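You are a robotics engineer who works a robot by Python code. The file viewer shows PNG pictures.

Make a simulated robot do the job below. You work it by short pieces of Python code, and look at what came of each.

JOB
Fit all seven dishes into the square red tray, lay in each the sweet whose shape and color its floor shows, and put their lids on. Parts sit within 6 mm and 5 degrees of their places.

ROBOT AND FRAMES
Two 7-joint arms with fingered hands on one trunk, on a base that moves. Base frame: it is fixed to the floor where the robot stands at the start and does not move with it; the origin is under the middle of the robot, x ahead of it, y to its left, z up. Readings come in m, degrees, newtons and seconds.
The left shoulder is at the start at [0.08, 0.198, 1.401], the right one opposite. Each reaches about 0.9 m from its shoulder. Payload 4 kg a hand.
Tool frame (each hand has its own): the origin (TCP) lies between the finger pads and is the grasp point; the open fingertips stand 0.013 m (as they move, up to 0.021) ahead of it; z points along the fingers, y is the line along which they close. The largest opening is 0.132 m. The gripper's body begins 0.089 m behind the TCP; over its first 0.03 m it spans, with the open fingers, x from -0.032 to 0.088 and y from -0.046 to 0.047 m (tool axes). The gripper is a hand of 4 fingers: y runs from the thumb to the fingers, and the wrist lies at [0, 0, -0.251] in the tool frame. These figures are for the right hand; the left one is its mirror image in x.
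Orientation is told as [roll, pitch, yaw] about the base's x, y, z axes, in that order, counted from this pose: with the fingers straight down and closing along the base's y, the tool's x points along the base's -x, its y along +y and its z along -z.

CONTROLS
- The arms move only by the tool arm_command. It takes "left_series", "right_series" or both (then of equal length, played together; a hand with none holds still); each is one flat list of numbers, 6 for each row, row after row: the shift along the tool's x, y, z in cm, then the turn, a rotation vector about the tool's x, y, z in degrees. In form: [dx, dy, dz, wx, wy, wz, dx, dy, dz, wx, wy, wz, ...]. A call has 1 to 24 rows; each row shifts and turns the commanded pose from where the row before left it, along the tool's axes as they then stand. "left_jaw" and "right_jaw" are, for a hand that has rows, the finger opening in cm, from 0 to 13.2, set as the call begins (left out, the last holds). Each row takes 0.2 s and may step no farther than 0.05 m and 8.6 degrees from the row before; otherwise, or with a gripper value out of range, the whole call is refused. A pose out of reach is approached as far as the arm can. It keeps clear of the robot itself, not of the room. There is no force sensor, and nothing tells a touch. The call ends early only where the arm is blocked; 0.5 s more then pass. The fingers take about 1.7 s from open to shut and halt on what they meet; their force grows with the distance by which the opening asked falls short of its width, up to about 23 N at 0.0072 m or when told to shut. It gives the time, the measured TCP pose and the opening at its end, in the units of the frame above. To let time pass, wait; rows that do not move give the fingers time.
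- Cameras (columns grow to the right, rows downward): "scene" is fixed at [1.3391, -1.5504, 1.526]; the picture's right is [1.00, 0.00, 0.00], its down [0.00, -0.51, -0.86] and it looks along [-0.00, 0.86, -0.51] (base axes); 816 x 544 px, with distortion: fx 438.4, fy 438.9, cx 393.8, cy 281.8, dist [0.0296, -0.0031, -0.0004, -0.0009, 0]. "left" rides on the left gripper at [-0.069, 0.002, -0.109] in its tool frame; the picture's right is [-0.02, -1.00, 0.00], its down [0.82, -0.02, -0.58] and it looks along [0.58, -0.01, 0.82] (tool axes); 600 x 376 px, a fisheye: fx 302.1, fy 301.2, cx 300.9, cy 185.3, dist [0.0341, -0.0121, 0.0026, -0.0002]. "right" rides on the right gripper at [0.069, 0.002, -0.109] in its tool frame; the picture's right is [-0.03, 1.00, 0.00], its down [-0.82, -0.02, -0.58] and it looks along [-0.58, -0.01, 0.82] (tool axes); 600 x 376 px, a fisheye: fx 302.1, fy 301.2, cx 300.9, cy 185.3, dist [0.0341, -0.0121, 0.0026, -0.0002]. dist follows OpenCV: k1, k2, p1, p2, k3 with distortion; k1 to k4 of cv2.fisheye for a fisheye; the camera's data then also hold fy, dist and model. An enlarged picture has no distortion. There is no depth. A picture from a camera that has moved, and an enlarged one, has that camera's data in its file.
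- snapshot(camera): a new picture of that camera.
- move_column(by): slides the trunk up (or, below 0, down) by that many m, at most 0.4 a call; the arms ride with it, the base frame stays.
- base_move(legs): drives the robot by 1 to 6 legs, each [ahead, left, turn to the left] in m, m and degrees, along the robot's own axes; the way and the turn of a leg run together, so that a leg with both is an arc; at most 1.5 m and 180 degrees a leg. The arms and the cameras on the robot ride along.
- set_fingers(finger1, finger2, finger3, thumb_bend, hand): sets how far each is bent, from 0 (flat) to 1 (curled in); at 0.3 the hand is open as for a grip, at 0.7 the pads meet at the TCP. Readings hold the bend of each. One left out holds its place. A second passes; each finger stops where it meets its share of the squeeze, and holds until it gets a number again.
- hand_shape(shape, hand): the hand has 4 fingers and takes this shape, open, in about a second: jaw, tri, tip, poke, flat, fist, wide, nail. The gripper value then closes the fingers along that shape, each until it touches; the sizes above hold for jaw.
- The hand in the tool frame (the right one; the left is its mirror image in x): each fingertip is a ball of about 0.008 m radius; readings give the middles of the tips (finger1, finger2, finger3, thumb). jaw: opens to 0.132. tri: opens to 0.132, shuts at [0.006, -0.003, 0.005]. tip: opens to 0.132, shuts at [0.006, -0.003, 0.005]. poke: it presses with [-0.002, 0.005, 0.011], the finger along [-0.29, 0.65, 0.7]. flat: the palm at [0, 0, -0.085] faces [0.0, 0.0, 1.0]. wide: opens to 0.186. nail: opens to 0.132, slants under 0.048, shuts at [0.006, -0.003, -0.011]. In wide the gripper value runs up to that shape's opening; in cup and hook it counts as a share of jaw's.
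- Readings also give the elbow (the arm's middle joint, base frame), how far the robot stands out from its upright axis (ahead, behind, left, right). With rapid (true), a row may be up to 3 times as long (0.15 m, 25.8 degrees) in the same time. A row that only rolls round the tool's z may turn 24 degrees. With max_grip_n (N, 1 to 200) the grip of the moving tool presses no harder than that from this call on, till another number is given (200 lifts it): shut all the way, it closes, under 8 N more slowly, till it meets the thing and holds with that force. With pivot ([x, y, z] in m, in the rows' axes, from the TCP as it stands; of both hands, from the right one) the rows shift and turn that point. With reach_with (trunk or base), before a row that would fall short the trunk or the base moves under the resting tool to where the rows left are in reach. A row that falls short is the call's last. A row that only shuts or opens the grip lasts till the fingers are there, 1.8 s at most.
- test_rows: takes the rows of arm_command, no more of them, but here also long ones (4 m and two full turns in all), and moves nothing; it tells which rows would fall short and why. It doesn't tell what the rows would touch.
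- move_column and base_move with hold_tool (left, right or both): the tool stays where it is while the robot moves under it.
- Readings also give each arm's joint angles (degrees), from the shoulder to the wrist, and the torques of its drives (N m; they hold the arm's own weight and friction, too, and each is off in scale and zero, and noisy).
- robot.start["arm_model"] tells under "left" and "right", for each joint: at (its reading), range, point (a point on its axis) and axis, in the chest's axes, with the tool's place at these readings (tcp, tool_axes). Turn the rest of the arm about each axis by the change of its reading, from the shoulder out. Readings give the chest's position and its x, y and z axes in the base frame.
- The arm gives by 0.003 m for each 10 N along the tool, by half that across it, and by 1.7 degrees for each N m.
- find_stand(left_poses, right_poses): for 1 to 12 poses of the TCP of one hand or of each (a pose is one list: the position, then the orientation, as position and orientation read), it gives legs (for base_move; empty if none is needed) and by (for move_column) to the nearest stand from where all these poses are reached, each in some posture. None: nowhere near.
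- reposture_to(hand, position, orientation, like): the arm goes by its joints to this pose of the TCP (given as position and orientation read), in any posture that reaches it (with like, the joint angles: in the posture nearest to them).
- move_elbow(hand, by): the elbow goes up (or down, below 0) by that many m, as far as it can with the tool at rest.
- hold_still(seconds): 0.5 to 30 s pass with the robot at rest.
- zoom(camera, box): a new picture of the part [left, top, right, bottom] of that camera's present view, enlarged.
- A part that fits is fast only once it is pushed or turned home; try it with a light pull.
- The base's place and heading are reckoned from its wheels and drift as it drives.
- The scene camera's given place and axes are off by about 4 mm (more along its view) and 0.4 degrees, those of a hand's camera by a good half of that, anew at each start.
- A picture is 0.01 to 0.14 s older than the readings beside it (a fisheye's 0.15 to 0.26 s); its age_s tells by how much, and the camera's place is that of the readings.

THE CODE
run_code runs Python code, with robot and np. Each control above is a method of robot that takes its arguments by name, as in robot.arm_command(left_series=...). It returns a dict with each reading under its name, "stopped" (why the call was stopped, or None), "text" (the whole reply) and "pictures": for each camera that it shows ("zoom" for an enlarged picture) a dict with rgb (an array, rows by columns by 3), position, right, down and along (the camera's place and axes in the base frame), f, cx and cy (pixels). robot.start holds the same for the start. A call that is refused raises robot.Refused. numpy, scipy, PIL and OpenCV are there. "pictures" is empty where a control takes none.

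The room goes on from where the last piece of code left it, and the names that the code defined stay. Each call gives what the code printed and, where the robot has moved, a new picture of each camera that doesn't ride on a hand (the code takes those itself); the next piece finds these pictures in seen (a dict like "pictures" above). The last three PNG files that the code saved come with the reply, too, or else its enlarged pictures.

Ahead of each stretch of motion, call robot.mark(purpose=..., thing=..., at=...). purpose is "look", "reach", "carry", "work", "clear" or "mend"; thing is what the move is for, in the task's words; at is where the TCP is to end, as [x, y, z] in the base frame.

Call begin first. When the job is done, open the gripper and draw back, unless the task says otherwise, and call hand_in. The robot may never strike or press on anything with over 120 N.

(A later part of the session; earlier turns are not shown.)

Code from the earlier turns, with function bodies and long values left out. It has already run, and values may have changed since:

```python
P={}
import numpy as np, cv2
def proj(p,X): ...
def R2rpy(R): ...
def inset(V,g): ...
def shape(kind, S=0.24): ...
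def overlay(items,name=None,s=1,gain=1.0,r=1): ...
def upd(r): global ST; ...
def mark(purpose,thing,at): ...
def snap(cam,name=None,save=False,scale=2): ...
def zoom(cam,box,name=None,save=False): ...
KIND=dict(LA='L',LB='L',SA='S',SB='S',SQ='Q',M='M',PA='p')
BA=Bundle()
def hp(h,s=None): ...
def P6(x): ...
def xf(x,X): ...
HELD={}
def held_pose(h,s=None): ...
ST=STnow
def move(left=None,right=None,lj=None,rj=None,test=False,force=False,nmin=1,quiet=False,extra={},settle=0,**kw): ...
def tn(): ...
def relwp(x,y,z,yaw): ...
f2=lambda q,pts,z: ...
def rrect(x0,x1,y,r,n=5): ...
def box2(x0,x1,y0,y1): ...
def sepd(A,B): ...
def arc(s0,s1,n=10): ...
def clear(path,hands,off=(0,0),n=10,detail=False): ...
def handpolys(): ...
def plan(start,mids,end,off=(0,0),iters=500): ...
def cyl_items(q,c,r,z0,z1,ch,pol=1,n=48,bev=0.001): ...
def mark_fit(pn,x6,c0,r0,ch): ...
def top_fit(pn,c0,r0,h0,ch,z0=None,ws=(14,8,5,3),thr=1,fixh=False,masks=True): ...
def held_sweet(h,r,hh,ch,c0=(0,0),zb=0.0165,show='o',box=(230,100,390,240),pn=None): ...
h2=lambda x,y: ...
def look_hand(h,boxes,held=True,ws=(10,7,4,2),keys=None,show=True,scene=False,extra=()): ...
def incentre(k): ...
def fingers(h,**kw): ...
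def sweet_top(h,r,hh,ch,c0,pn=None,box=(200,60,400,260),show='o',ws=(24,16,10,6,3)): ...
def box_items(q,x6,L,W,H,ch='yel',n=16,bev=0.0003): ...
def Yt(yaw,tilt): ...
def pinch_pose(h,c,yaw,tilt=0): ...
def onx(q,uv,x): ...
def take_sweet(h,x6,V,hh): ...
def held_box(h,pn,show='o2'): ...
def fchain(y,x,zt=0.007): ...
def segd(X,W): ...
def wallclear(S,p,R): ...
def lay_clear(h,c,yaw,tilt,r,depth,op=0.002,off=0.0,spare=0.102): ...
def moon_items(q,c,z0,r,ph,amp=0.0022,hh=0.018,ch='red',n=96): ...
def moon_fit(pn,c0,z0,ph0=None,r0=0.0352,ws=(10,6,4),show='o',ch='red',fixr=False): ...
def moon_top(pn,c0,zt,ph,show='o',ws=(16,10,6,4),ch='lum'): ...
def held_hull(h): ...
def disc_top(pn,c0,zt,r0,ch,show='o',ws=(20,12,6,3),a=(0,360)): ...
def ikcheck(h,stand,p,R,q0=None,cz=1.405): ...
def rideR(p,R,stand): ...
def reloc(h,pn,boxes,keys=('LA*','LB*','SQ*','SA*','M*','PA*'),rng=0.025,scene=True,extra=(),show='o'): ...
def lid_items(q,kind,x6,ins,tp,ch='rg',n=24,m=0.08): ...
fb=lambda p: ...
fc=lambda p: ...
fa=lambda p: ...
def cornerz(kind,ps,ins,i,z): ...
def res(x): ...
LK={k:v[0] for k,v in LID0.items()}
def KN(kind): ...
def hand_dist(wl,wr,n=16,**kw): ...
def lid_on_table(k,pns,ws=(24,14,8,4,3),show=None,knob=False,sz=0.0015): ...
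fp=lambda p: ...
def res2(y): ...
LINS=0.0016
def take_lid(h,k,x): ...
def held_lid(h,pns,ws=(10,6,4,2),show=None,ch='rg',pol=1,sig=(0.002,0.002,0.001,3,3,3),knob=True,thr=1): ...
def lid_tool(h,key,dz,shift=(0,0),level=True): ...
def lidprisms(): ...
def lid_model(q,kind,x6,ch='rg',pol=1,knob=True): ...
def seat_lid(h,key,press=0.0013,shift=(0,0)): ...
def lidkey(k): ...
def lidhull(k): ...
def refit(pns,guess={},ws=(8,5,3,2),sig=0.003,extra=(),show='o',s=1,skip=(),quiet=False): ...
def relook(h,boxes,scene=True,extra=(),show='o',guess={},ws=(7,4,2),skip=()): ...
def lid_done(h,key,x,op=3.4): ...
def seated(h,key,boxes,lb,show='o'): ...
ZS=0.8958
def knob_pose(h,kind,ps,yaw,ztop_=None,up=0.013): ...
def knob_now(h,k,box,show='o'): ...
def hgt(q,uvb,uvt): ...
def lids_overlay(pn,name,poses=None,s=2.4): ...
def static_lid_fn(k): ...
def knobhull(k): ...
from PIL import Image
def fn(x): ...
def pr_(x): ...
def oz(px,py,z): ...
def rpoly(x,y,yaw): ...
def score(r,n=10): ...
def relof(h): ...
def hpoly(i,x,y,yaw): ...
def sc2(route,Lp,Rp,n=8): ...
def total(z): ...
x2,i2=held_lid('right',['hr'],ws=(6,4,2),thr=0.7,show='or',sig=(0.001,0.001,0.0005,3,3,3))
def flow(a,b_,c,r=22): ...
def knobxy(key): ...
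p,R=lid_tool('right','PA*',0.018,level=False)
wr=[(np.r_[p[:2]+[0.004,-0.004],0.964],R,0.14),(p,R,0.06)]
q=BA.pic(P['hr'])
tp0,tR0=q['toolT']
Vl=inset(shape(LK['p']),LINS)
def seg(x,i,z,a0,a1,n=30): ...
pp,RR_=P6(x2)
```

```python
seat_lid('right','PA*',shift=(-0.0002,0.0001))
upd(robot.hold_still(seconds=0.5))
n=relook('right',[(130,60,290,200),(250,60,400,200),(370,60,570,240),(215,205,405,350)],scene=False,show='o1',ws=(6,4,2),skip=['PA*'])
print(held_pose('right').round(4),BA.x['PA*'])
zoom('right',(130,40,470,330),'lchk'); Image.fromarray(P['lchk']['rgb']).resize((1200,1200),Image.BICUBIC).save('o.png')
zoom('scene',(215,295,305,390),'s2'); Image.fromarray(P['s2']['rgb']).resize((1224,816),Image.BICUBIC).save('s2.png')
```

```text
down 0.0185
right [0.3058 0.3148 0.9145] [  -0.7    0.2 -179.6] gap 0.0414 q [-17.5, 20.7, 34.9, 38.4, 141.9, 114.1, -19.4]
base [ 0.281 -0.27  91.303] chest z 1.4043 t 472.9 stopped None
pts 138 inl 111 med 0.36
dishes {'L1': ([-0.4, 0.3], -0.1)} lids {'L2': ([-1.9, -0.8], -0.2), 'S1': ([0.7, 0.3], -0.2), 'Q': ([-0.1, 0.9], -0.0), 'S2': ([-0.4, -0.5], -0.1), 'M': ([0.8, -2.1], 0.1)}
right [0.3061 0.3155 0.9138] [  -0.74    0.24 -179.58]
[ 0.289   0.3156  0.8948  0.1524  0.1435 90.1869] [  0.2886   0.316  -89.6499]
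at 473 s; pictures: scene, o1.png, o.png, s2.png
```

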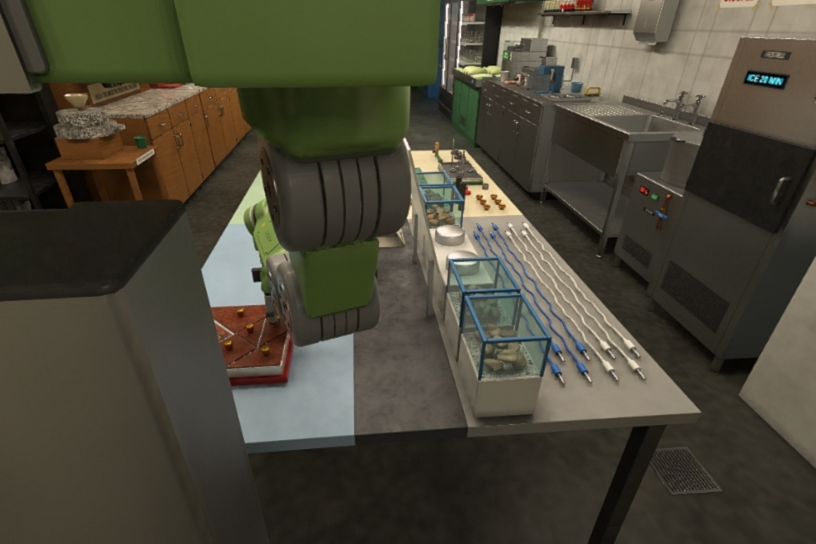

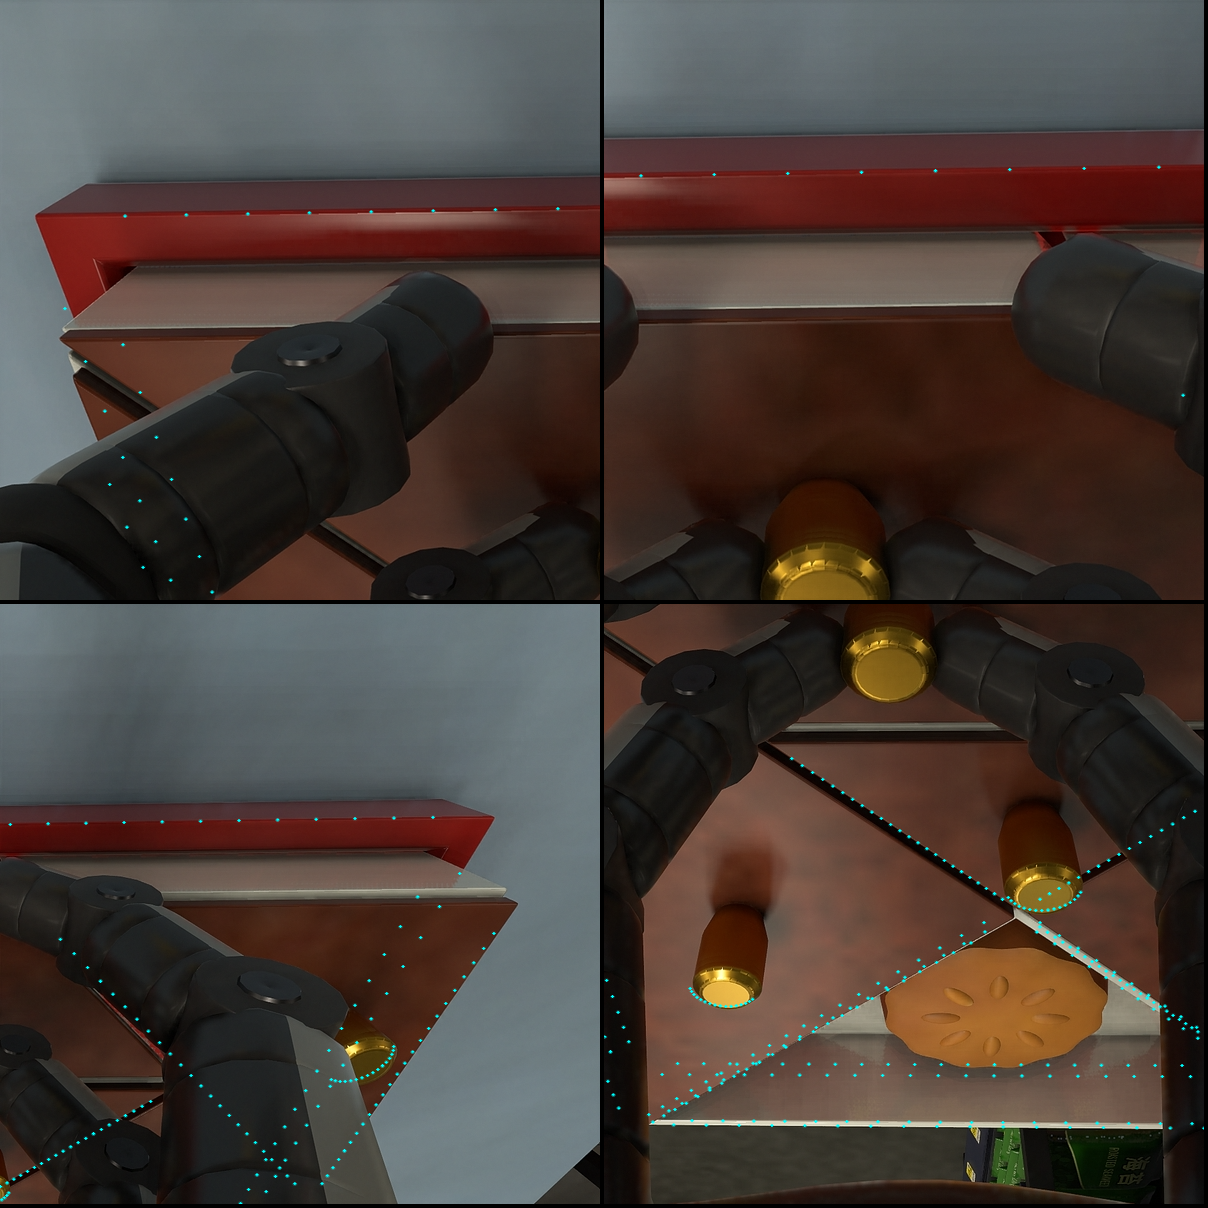

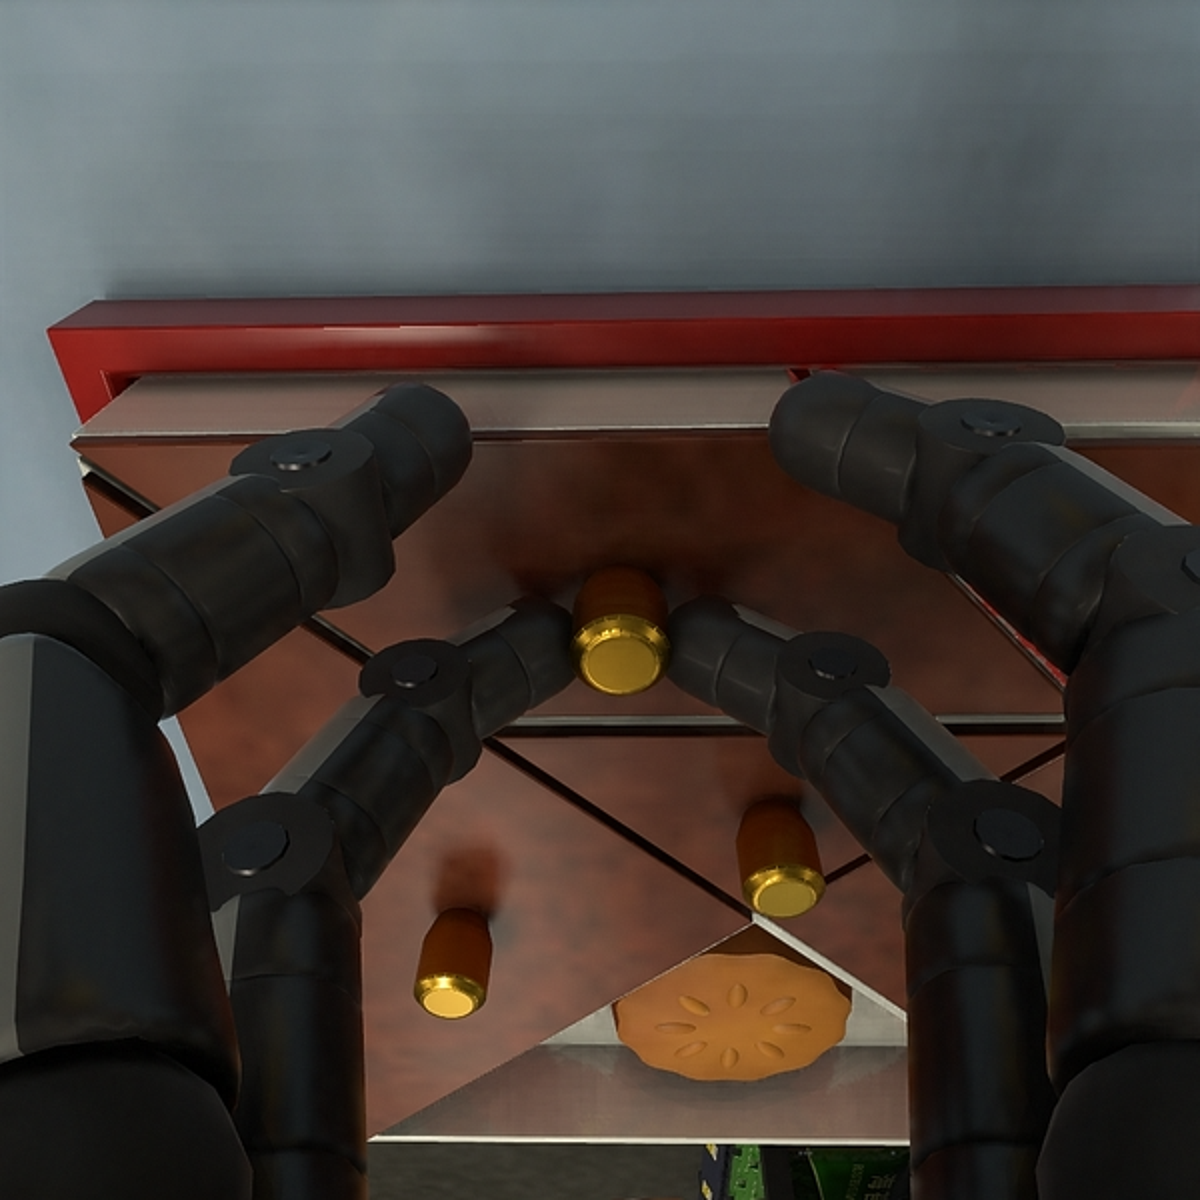

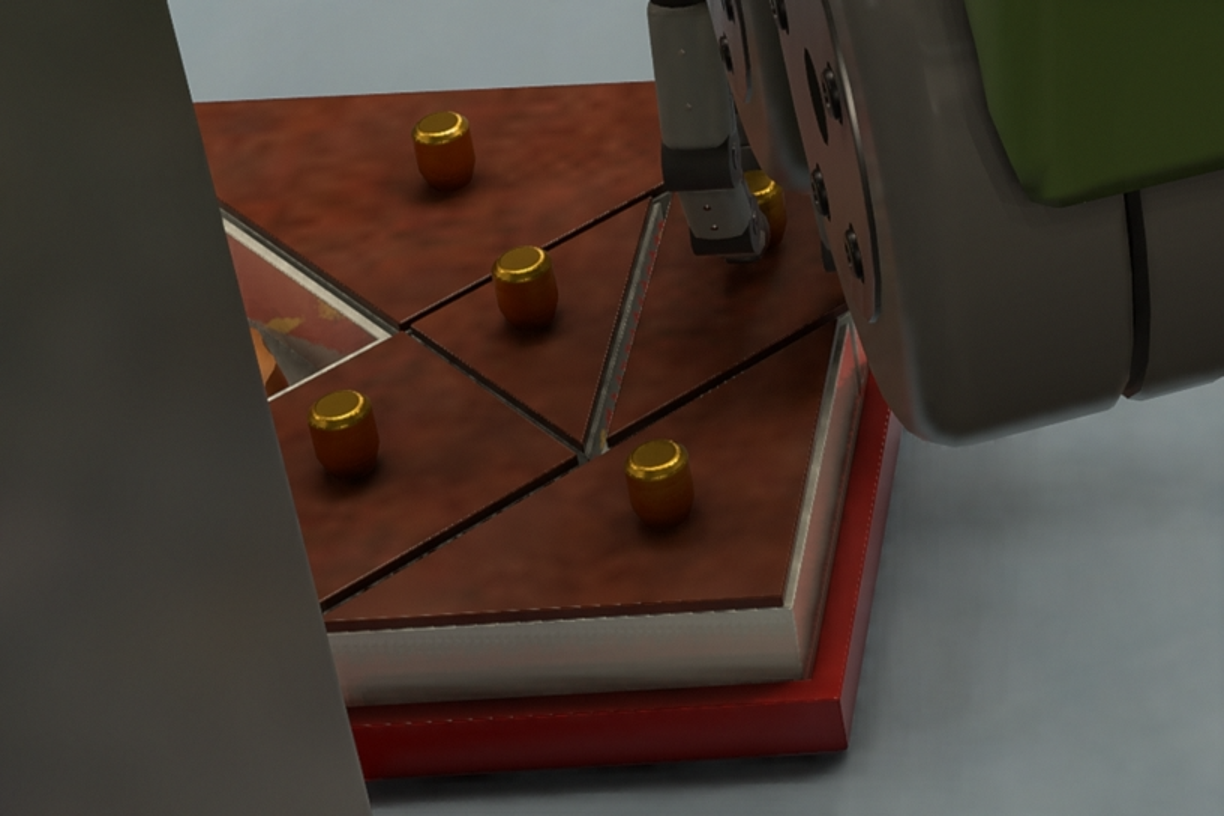

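```python
x=held_pose('right'); x[5]-=180
lid_done('right','PA*',x,4.0); upd(robot.hold_still(seconds=0.6))
print(ST['right_fingertips']); assert ST['right_fingertips'][1][1]>0.02
zoom('left',(130,10,450,330),'hl')
x1,i1=held_lid('left',['hl'],ws=(6,4,2),thr=0.7,show='ol',sig=(0.001,0.001,0.0004,2,2,2)); RELL=HELD['left']['rel']
p0,R0=hp('right'); pk,yk=relwp(0.47,-0.20,1.0,90)
wr=[(p0+[0,0,0.045],R0,0.1),(pk,yk)]
p,R=lid_tool('left','LA*',0.018,level=False); print(p,R2rpy(R))
wl=[(np.r_[p[:2]+[-0.006,-0.004],0.964],R,0.13),(p,R,0.06)]
hand_dist(wl,wr); move(left=wl,right=wr,test=True)
```

```text
right gap 0.0321 bend [0.57, 0.66, 0.65, 0.57] None
[[0.0185, 0.0283, 0.0046], [-0.0188, 0.0277, 0.0051], [-0.0175, -0.028, 0.0055], [0.0187, -0.0286, 0.0054]]
  fit: 70/110 pts, inl 65, med 0.19px
left lid at [ -0.1845   0.0334   0.9558   2.177   -0.1612 -10.8918] knob in tool [ 0.0177 -0.0001  0.0188] moved [-0.0007  0.0002  0.      0.7635 -0.2968  0.2544]
[0.1262 0.3032 0.9329] [ 0.      0.     89.9753]
[0.57, 0.56, 0.53, 0.5, 0.46, 0.43, 0.41, 0.39, 0.37, 0.36, 0.35, 0.34, 0.34, 0.34, 0.35, 0.36, 0.36]
20 rows: in reach
at 475 s; pictures: scene, ol.png
```

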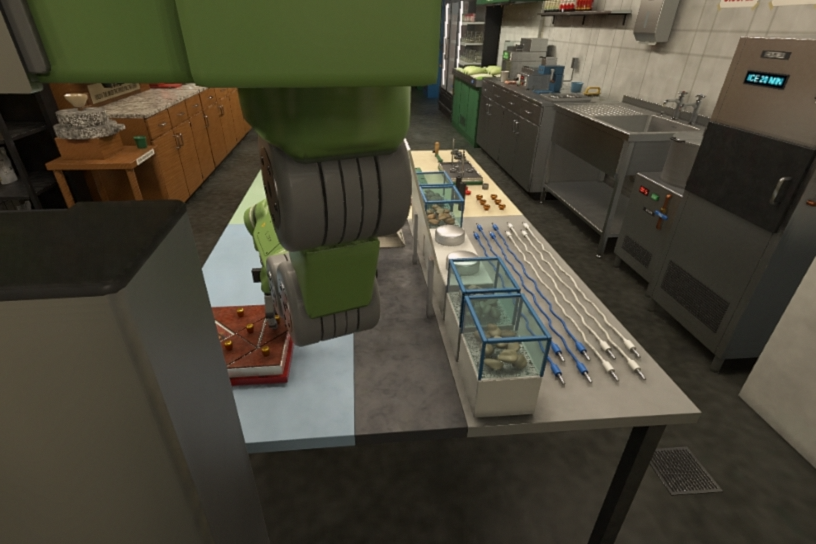

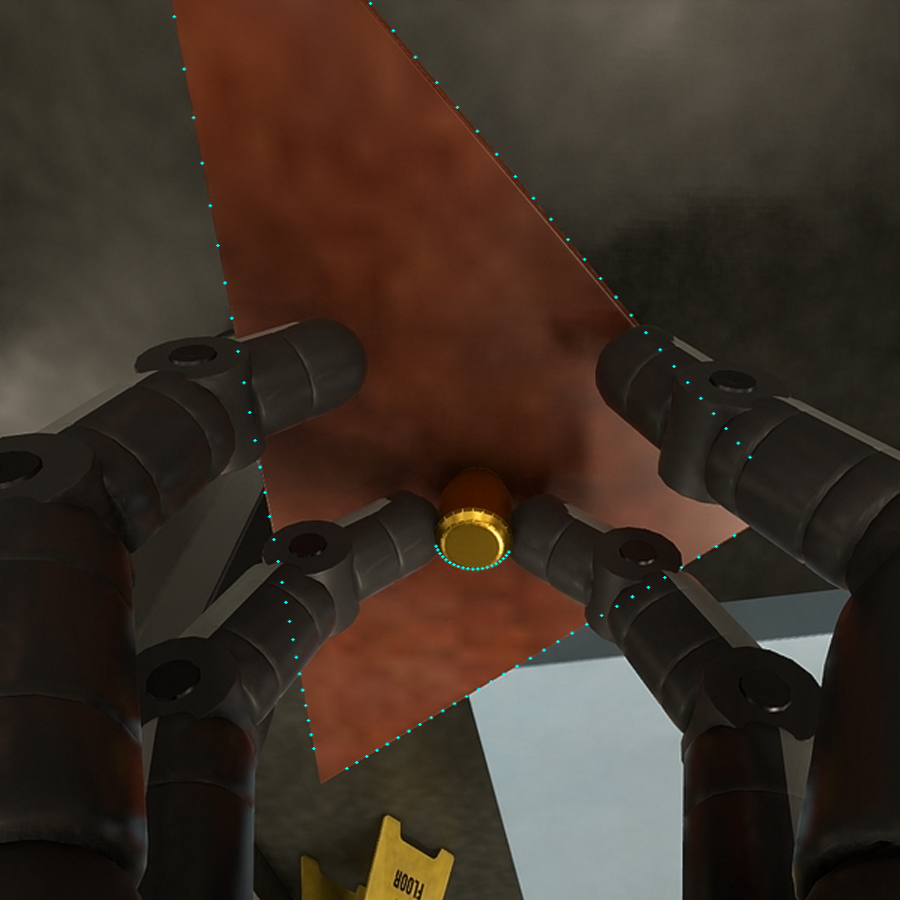

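```python
mark('carry','lid of the large triangle dish',p)
move(left=wl,right=wr,settle=2)
n=relook('left',[(60,0,330,270),(290,0,600,290),(210,190,400,340)],scene=False,show='o1',ws=(10,6,4,2))
print(held_pose('left').round(4),BA.x['LA*'],ST['left_fingertips'])
zoom('left',(130,10,450,330),'lchk')
x,it=held_lid('left',['lchk'],ch='col',pol=0,ws=(3,2),thr=0.7,show='o',sig=(0.0007,0.0007,0.0004,1.5,1.5,1))
zoom('right',(170,170,430,376),'rs'); Image.fromarray(P['rs']['rgb']).resize((1000,1000),Image.BICUBIC).save('rs.png')
```

```text
left [0.1281 0.3044 0.9341] [ 0.    0.   90.28] gap 0.0407 q [-6.8, 11.1, 45.0, 42.7, 137.8, 122.3, -126.5]
right [0.4699 0.2051 0.9986] [  -0.2    -0.2  -178.62] gap 0.0394 q [0.6, -23.4, 76.6, 57.2, 124.2, 142.6, -56.7]
base [ 0.28  -0.27  91.279] chest z 1.404 t 480.1 stopped None
pts 259 inl 207 med 0.29
dishes {'L1': ([-0.4, 0.3], -0.1)} lids {'L2': ([-1.7, -1.5], 0.1), 'S1': ([0.9, 0.3], -0.3), 'Q': ([-0.8, 0.2], -0.2), 'S2': ([0.2, -0.5], -0.2), 'M': ([0.5, -2.1], 0.2), 'P': ([1.7, 0.4], 0.3)}
left [0.1283 0.3044 0.9324] [ 0.03 -0.05 90.26]
[  0.1187   0.2866   0.9132   2.268   -0.2803 -89.7485] [  0.1166   0.2854 -90.0334] [[-0.0174, 0.0279, 0.0046], [0.0182, 0.0142, 0.0062], [0.018, -0.0131, 0.0066], [-0.0174, -0.0269, 0.0053]]
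  fit: 70/110 pts, inl 63, med 0.17px
left lid at [  0.1187   0.2861   0.9121   2.5954  -1.1395 -89.6399] knob in tool [0.0182 0.     0.0199] moved [-0.0001 -0.0005 -0.0012  0.3274 -0.8592  0.1086]
at 480 s; pictures: scene, o1.png, o.png, rs.png
```

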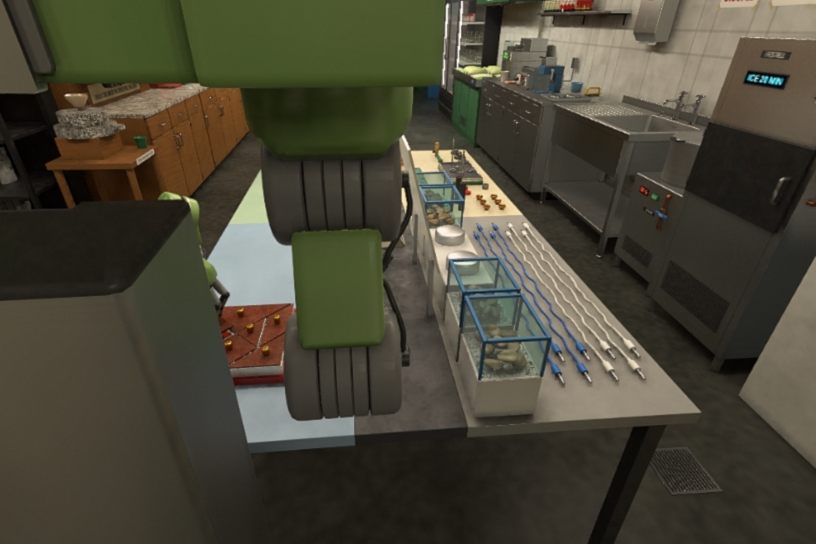

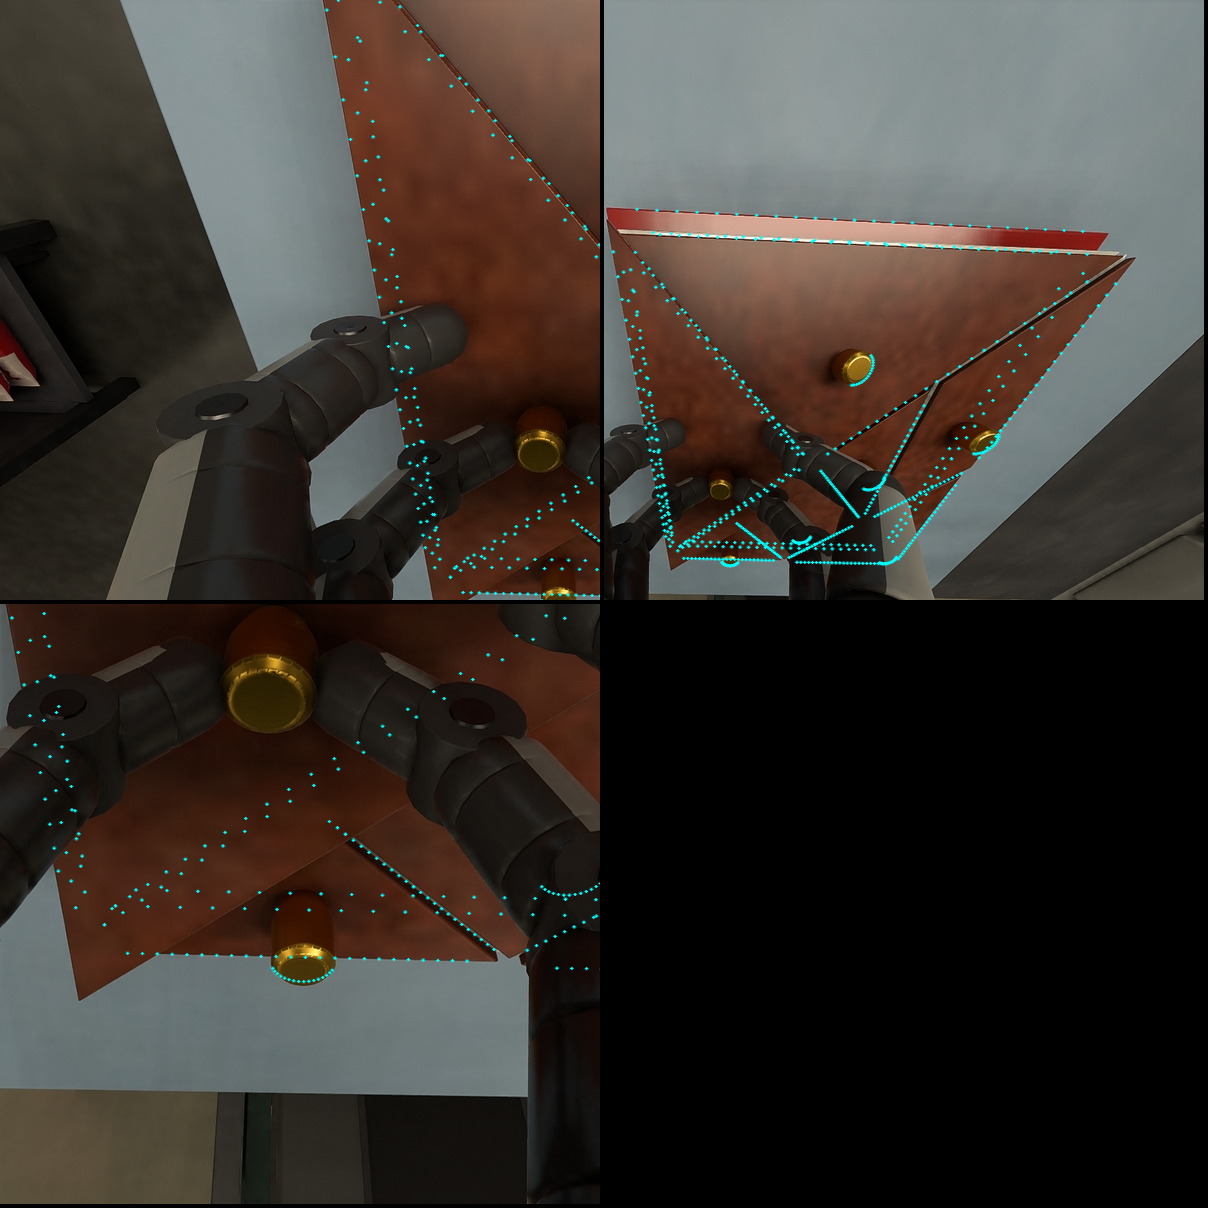

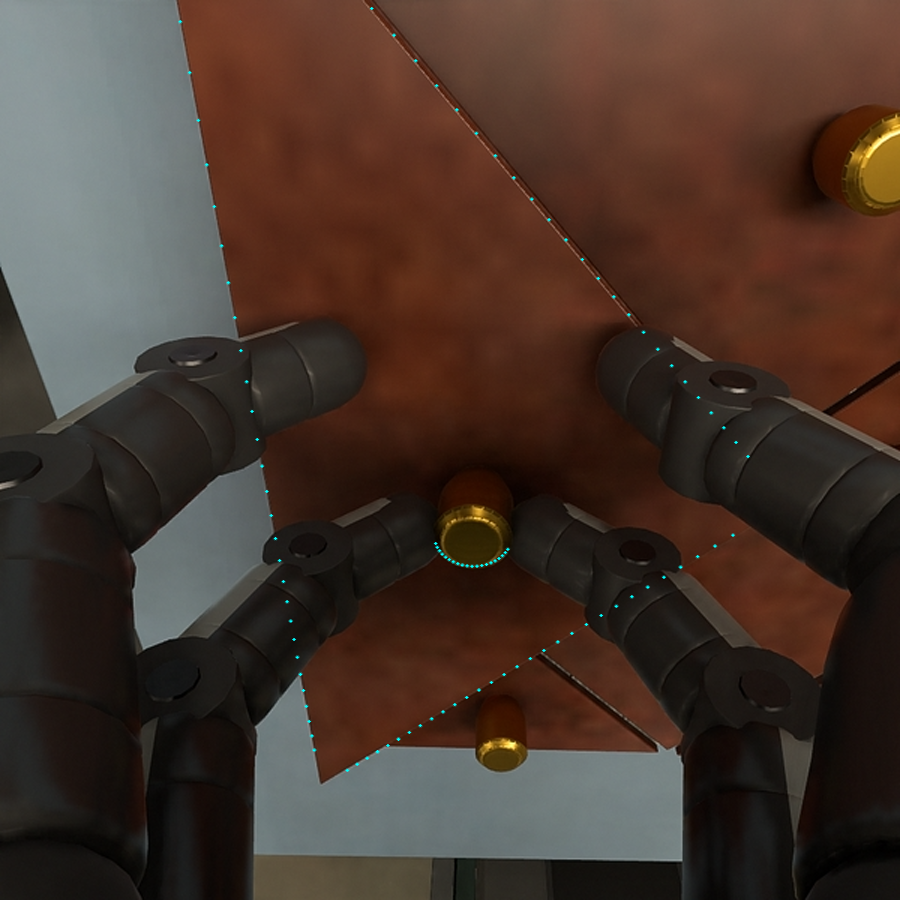

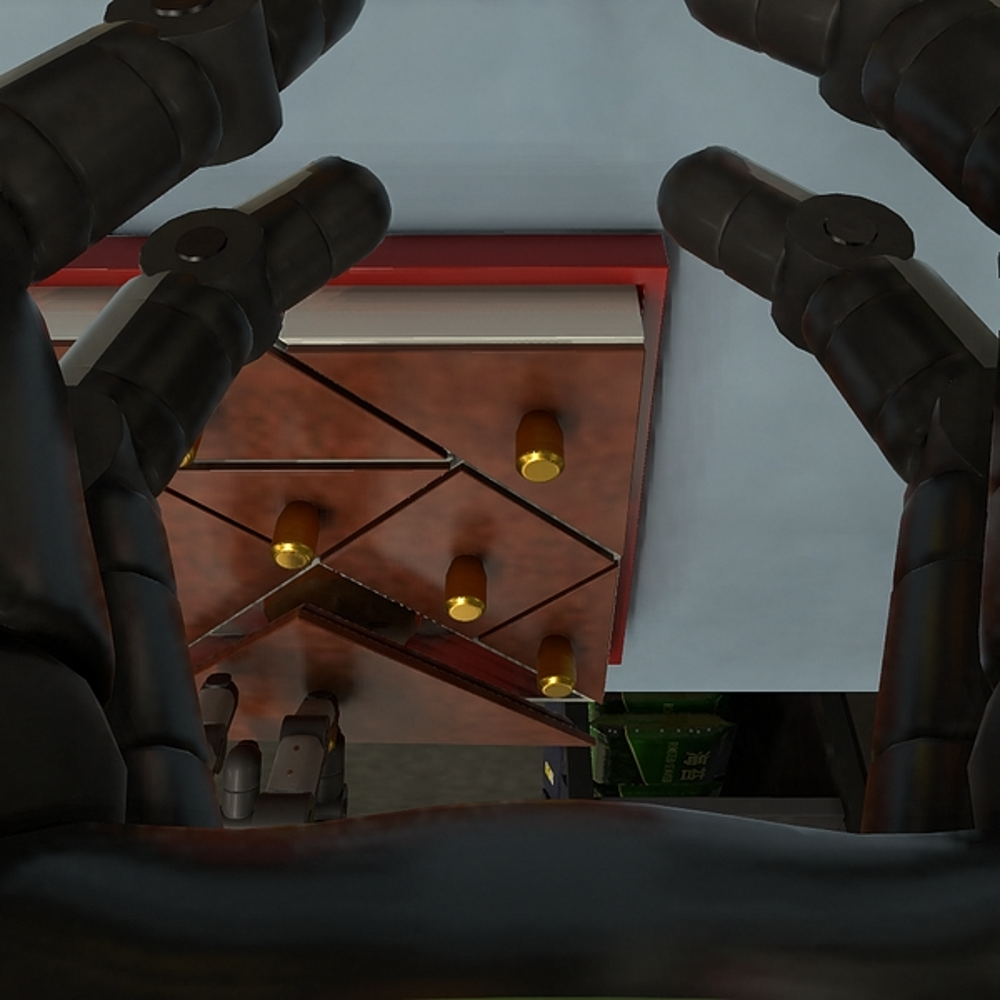

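```python
xq=held_pose('left'); xq[:3]=[0.1187,0.2863,0.9127]; xq[3:]=[2.5,-0.9,-89.7]
zoom('scene',(205,295,295,385),'s2')
qs=BA.pic(P['s2']); qr=BA.pic(P['rs'])
def ov(q,x,name):
    its=lid_model(q,LK['lB'],x,'col',0,knob=False)
    for key in ('SQ*','LB*','SB*','SA*'):
        k2=lidkey(key); xx=BA.x[k2]; its+=lid_model(q,KIND[key],[xx[0],xx[1],ZS,0,0,xx[2]],'col',0,knob=True)
    overlay(its,name,s=2)
ov(qs,xq,'o1'); ov(qr,xq,'o2')
```

```text
at 480 s; pictures: o1.png, o2.png
```

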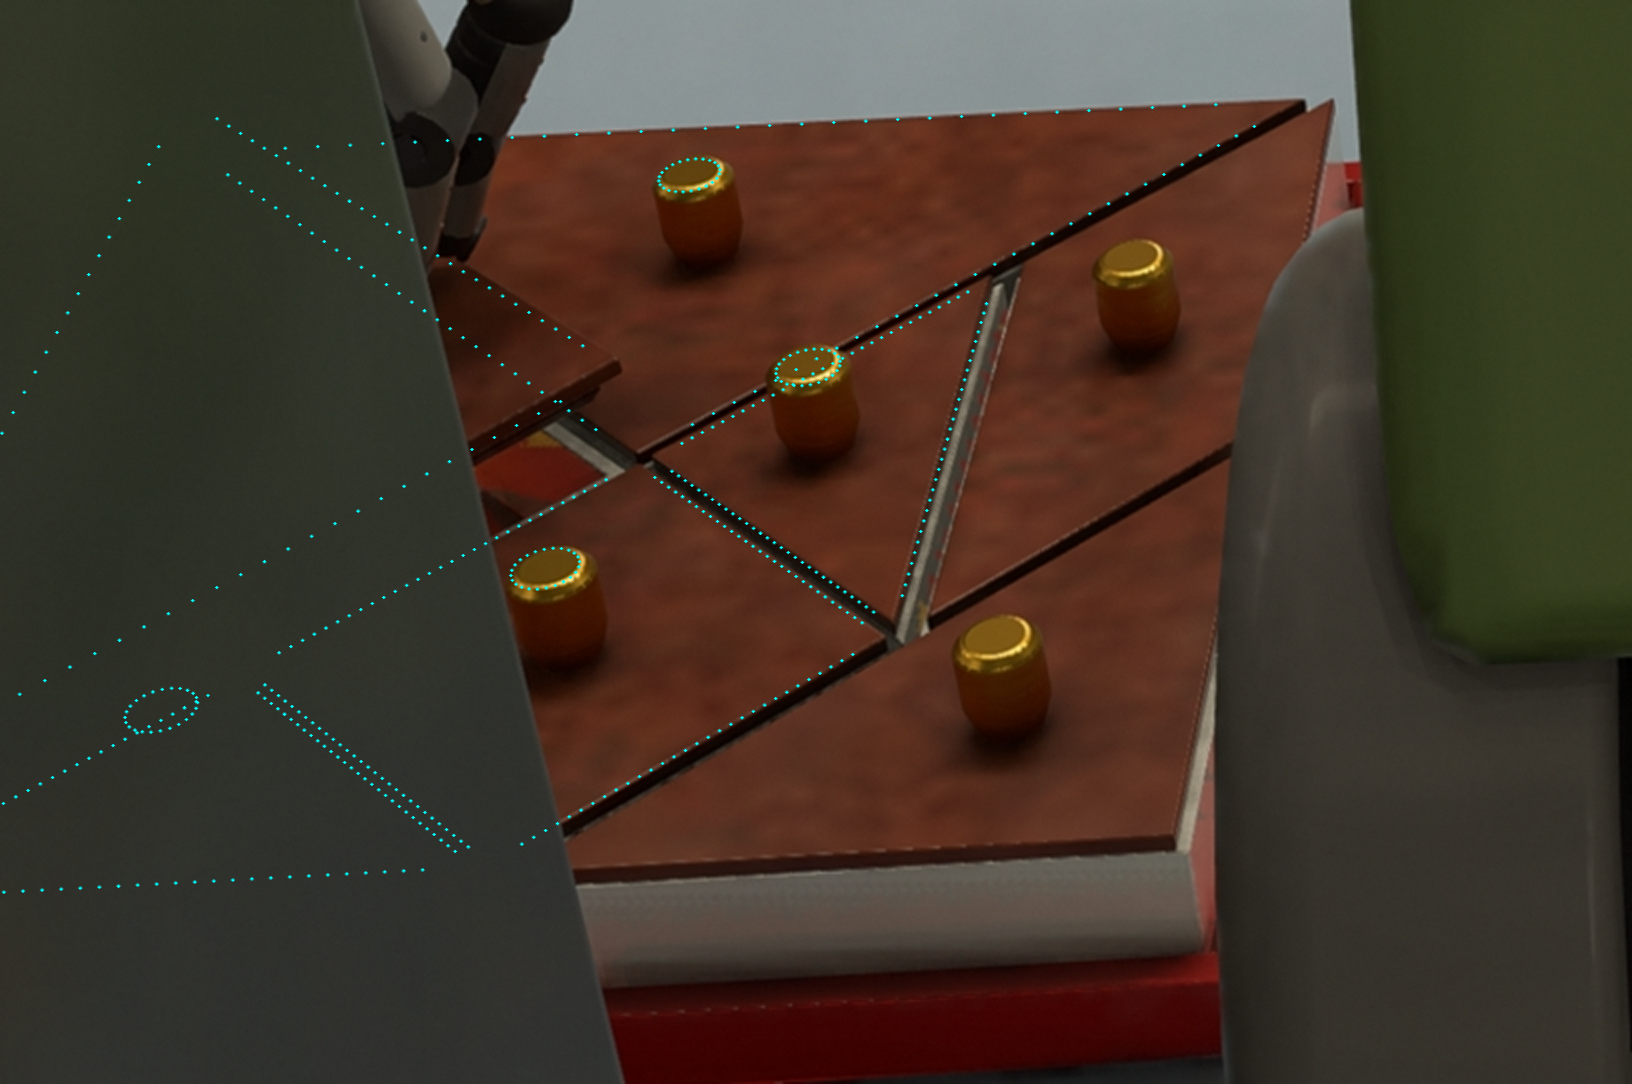

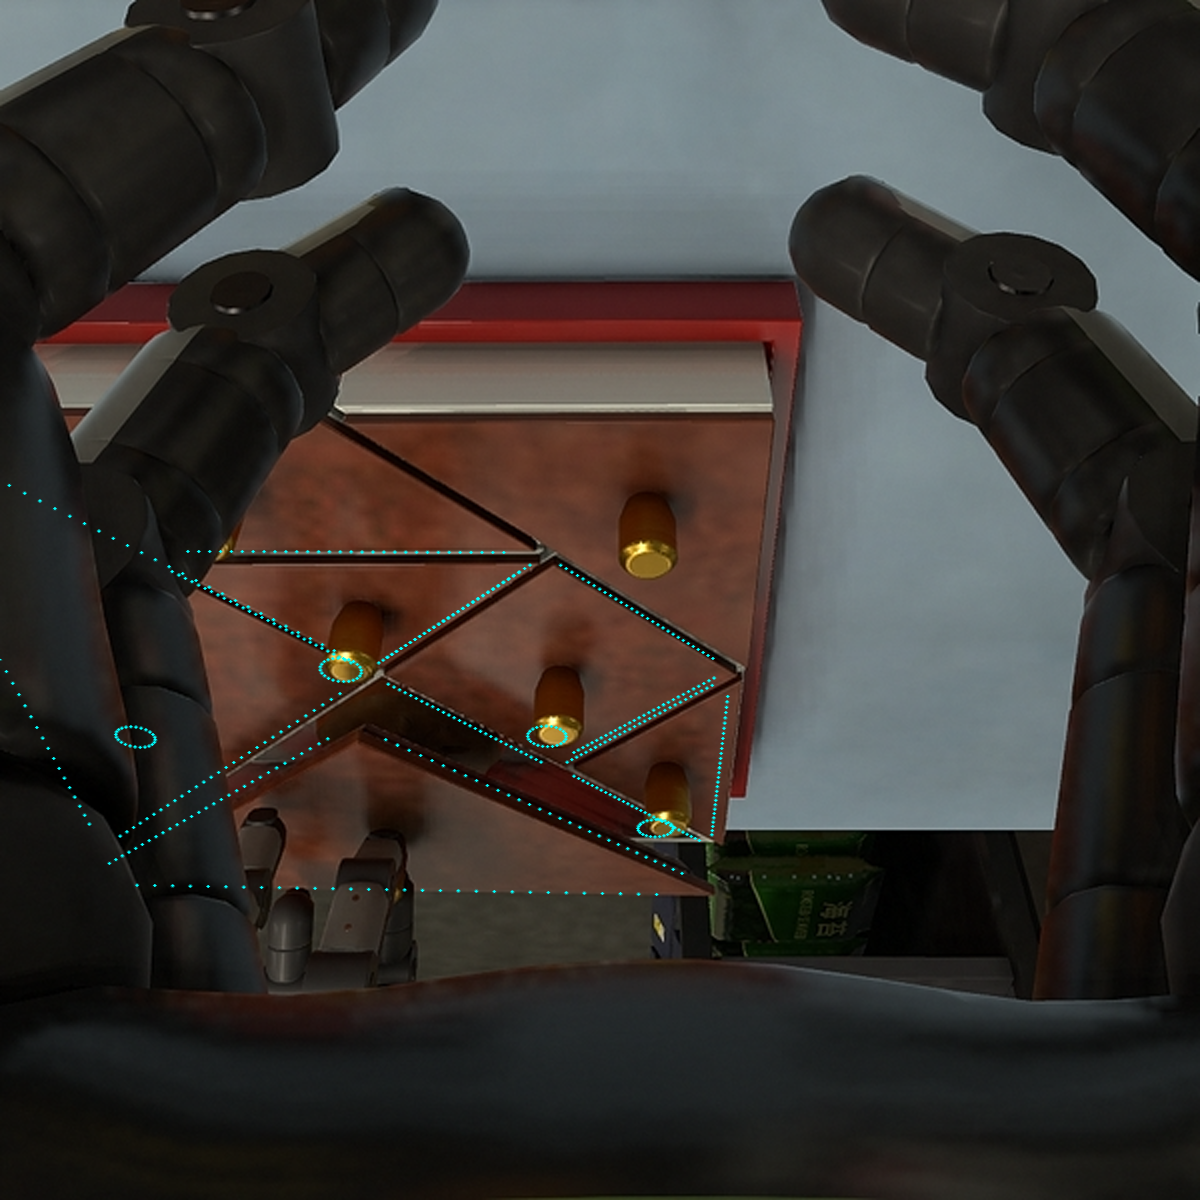

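```python
tp,tR=hp('left'); pp,RR_=P6(xq); HELD['left']['rel']=(tR.T@(pp-tp),tR.T@RR_)
BA.x['LA*'][:]=[0.1154,0.2852,-89.95]
p1,R1=lid_tool('left','LA*',-0.0013); print(p1-tp,R2rpy(R1))
move(left=[(p1+[0,0,0.013],R1,0.015),(p1+[0,0,0.003],R1,0.02),(p1,R1,0.015)],settle=2)
n=relook('left',[(60,0,330,270),(290,0,600,290),(210,190,400,340)],scene=False,show=None,ws=(6,4,2),skip=['LA*'])
zoom('left',(130,10,450,330),'lchk')
x,it=held_lid('left',['lchk'],ch='col',pol=0,ws=(5,3,2),thr=0.7,show='o',sig=(0.0007,0.0007,0.0005,1.5,1.5,1))
zoom('right',(200,230,380,376),'rs'); Image.fromarray(P['rs']['rgb']).resize((1000,1000),Image.BICUBIC).save('rs.png')
zoom('scene',(205,295,295,385),'s2'); Image.fromarray(P['s2']['rgb']).resize((1224,816),Image.BICUBIC).save('s2.png')
```

```text
[-0.0024 -0.0015 -0.0184] [ 2.5265 -0.9511 89.9685]
left [0.1276 0.3027 0.9158] [ 2.5  -0.8  89.91] gap 0.0407 q [-7.9, 11.0, 42.6, 43.1, 137.4, 118.3, -123.7]
base [ 0.281 -0.27  91.308] chest z 1.4041 t 482.2 stopped None
pts 271 inl 243 med 0.24
dishes {} lids {'L2': ([-1.8, -1.6], 0.1), 'S1': ([0.6, 0.0], -0.3), 'Q': ([-0.9, 0.1], -0.3), 'S2': ([0.9, -0.5], -0.3), 'M': ([-0.1, -2.1], 0.4), 'P': ([1.9, 0.7], 0.4)}
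left [0.1262 0.3032 0.9142] [ 2.55 -0.78 89.95]
  fit: 71/110 pts, inl 63, med 0.37px
left lid at [  0.1153   0.2854   0.8957   0.4093  -1.2473 -89.4612] knob in tool [0.018  0.0003 0.0182] moved [-0.0002 -0.      0.001   0.4335 -1.0737  0.5064]
at 482 s; pictures: scene, o.png, rs.png, s2.png
```

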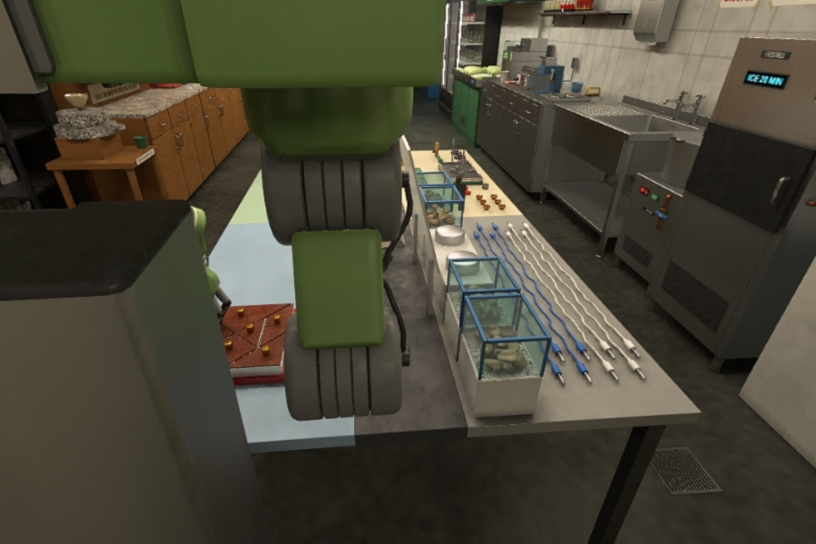

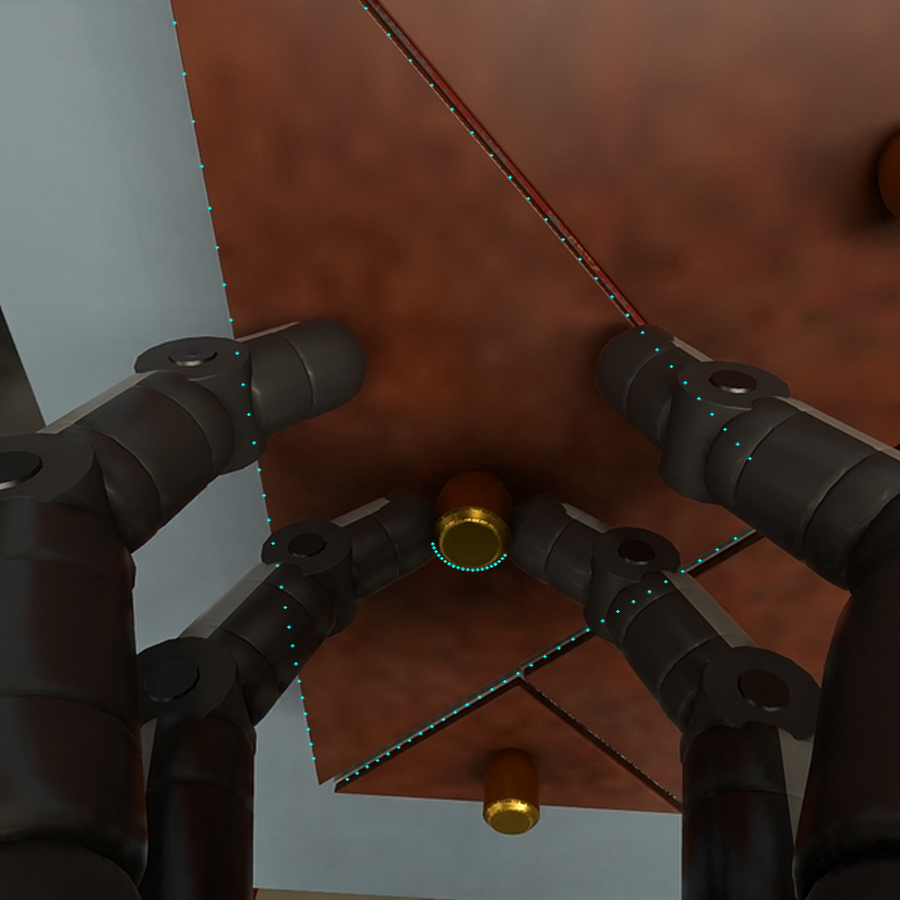

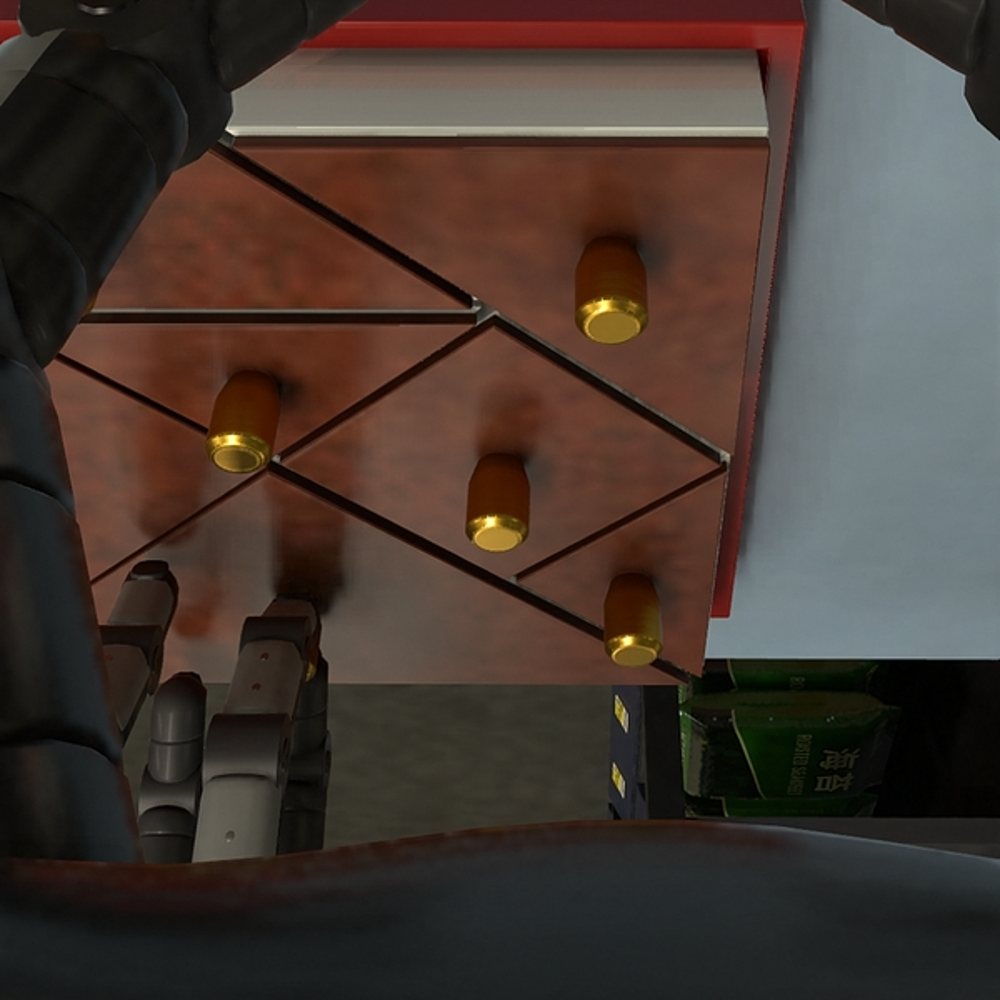

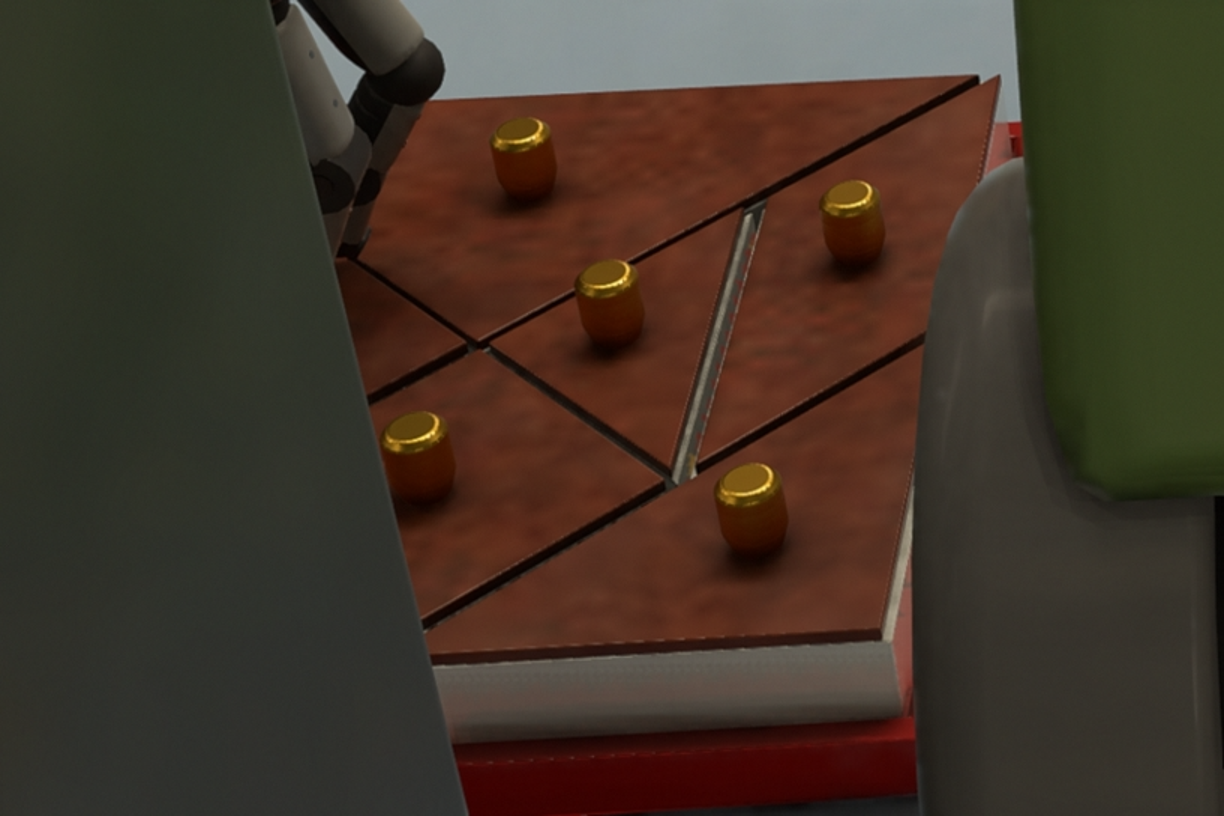

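```python
x[3:5]=0; x[5]=-89.9
lid_done('left','LA*',x,4.0); upd(robot.hold_still(seconds=0.6))
print(ST['left_fingertips']); assert ST['left_fingertips'][1][1]>0.02 and ST['left_fingertips'][2][1]<-0.02
p0,R0=hp('left'); pk=np.array([-0.03,0.25,1.01])
mark('clear','lid of the large triangle dish',pk)
move(left=[(p0+[0,0,0.045],R0,0.1)])
move(left=[(pk,172)],lj=10,settle=2)
snap('left','l0'); snap('right','r0')
zoom('left',(130,100,470,376),'lf'); Image.fromarray(P['lf']['rgb']).resize((1300,1300),Image.BICUBIC).save('lf.png')
zoom('scene',(205,295,305,390),'s2'); Image.fromarray(P['s2']['rgb']).resize((1224,816),Image.BICUBIC).save('s2.png')
```

```text
left gap 0.032 bend [0.57, 0.64, 0.66, 0.57] None
[[-0.0179, 0.0278, 0.005], [0.0173, 0.0278, 0.0053], [0.0177, -0.0281, 0.0051], [-0.0175, -0.028, 0.0054]]
left [0.1266 0.3031 0.9603] [ 2.5  -0.9  90.03] gap 0.0405 q [-7.9, 9.2, 50.0, 43.2, 132.3, 127.0, -129.0]
base [ 0.281 -0.27  91.33 ] chest z 1.404 t 484.7 stopped None
left [-0.0308  0.2492  1.0108] [ -0.2   -0.2  171.73] gap 0.0991 q [12.7, 0.1, 57.2, 55.8, 119.6, 148.1, -82.6]
base [ 0.281 -0.27  91.33 ] chest z 1.404 t 487.9 stopped None
at 488 s; pictures: scene, lf.png, s2.png
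```

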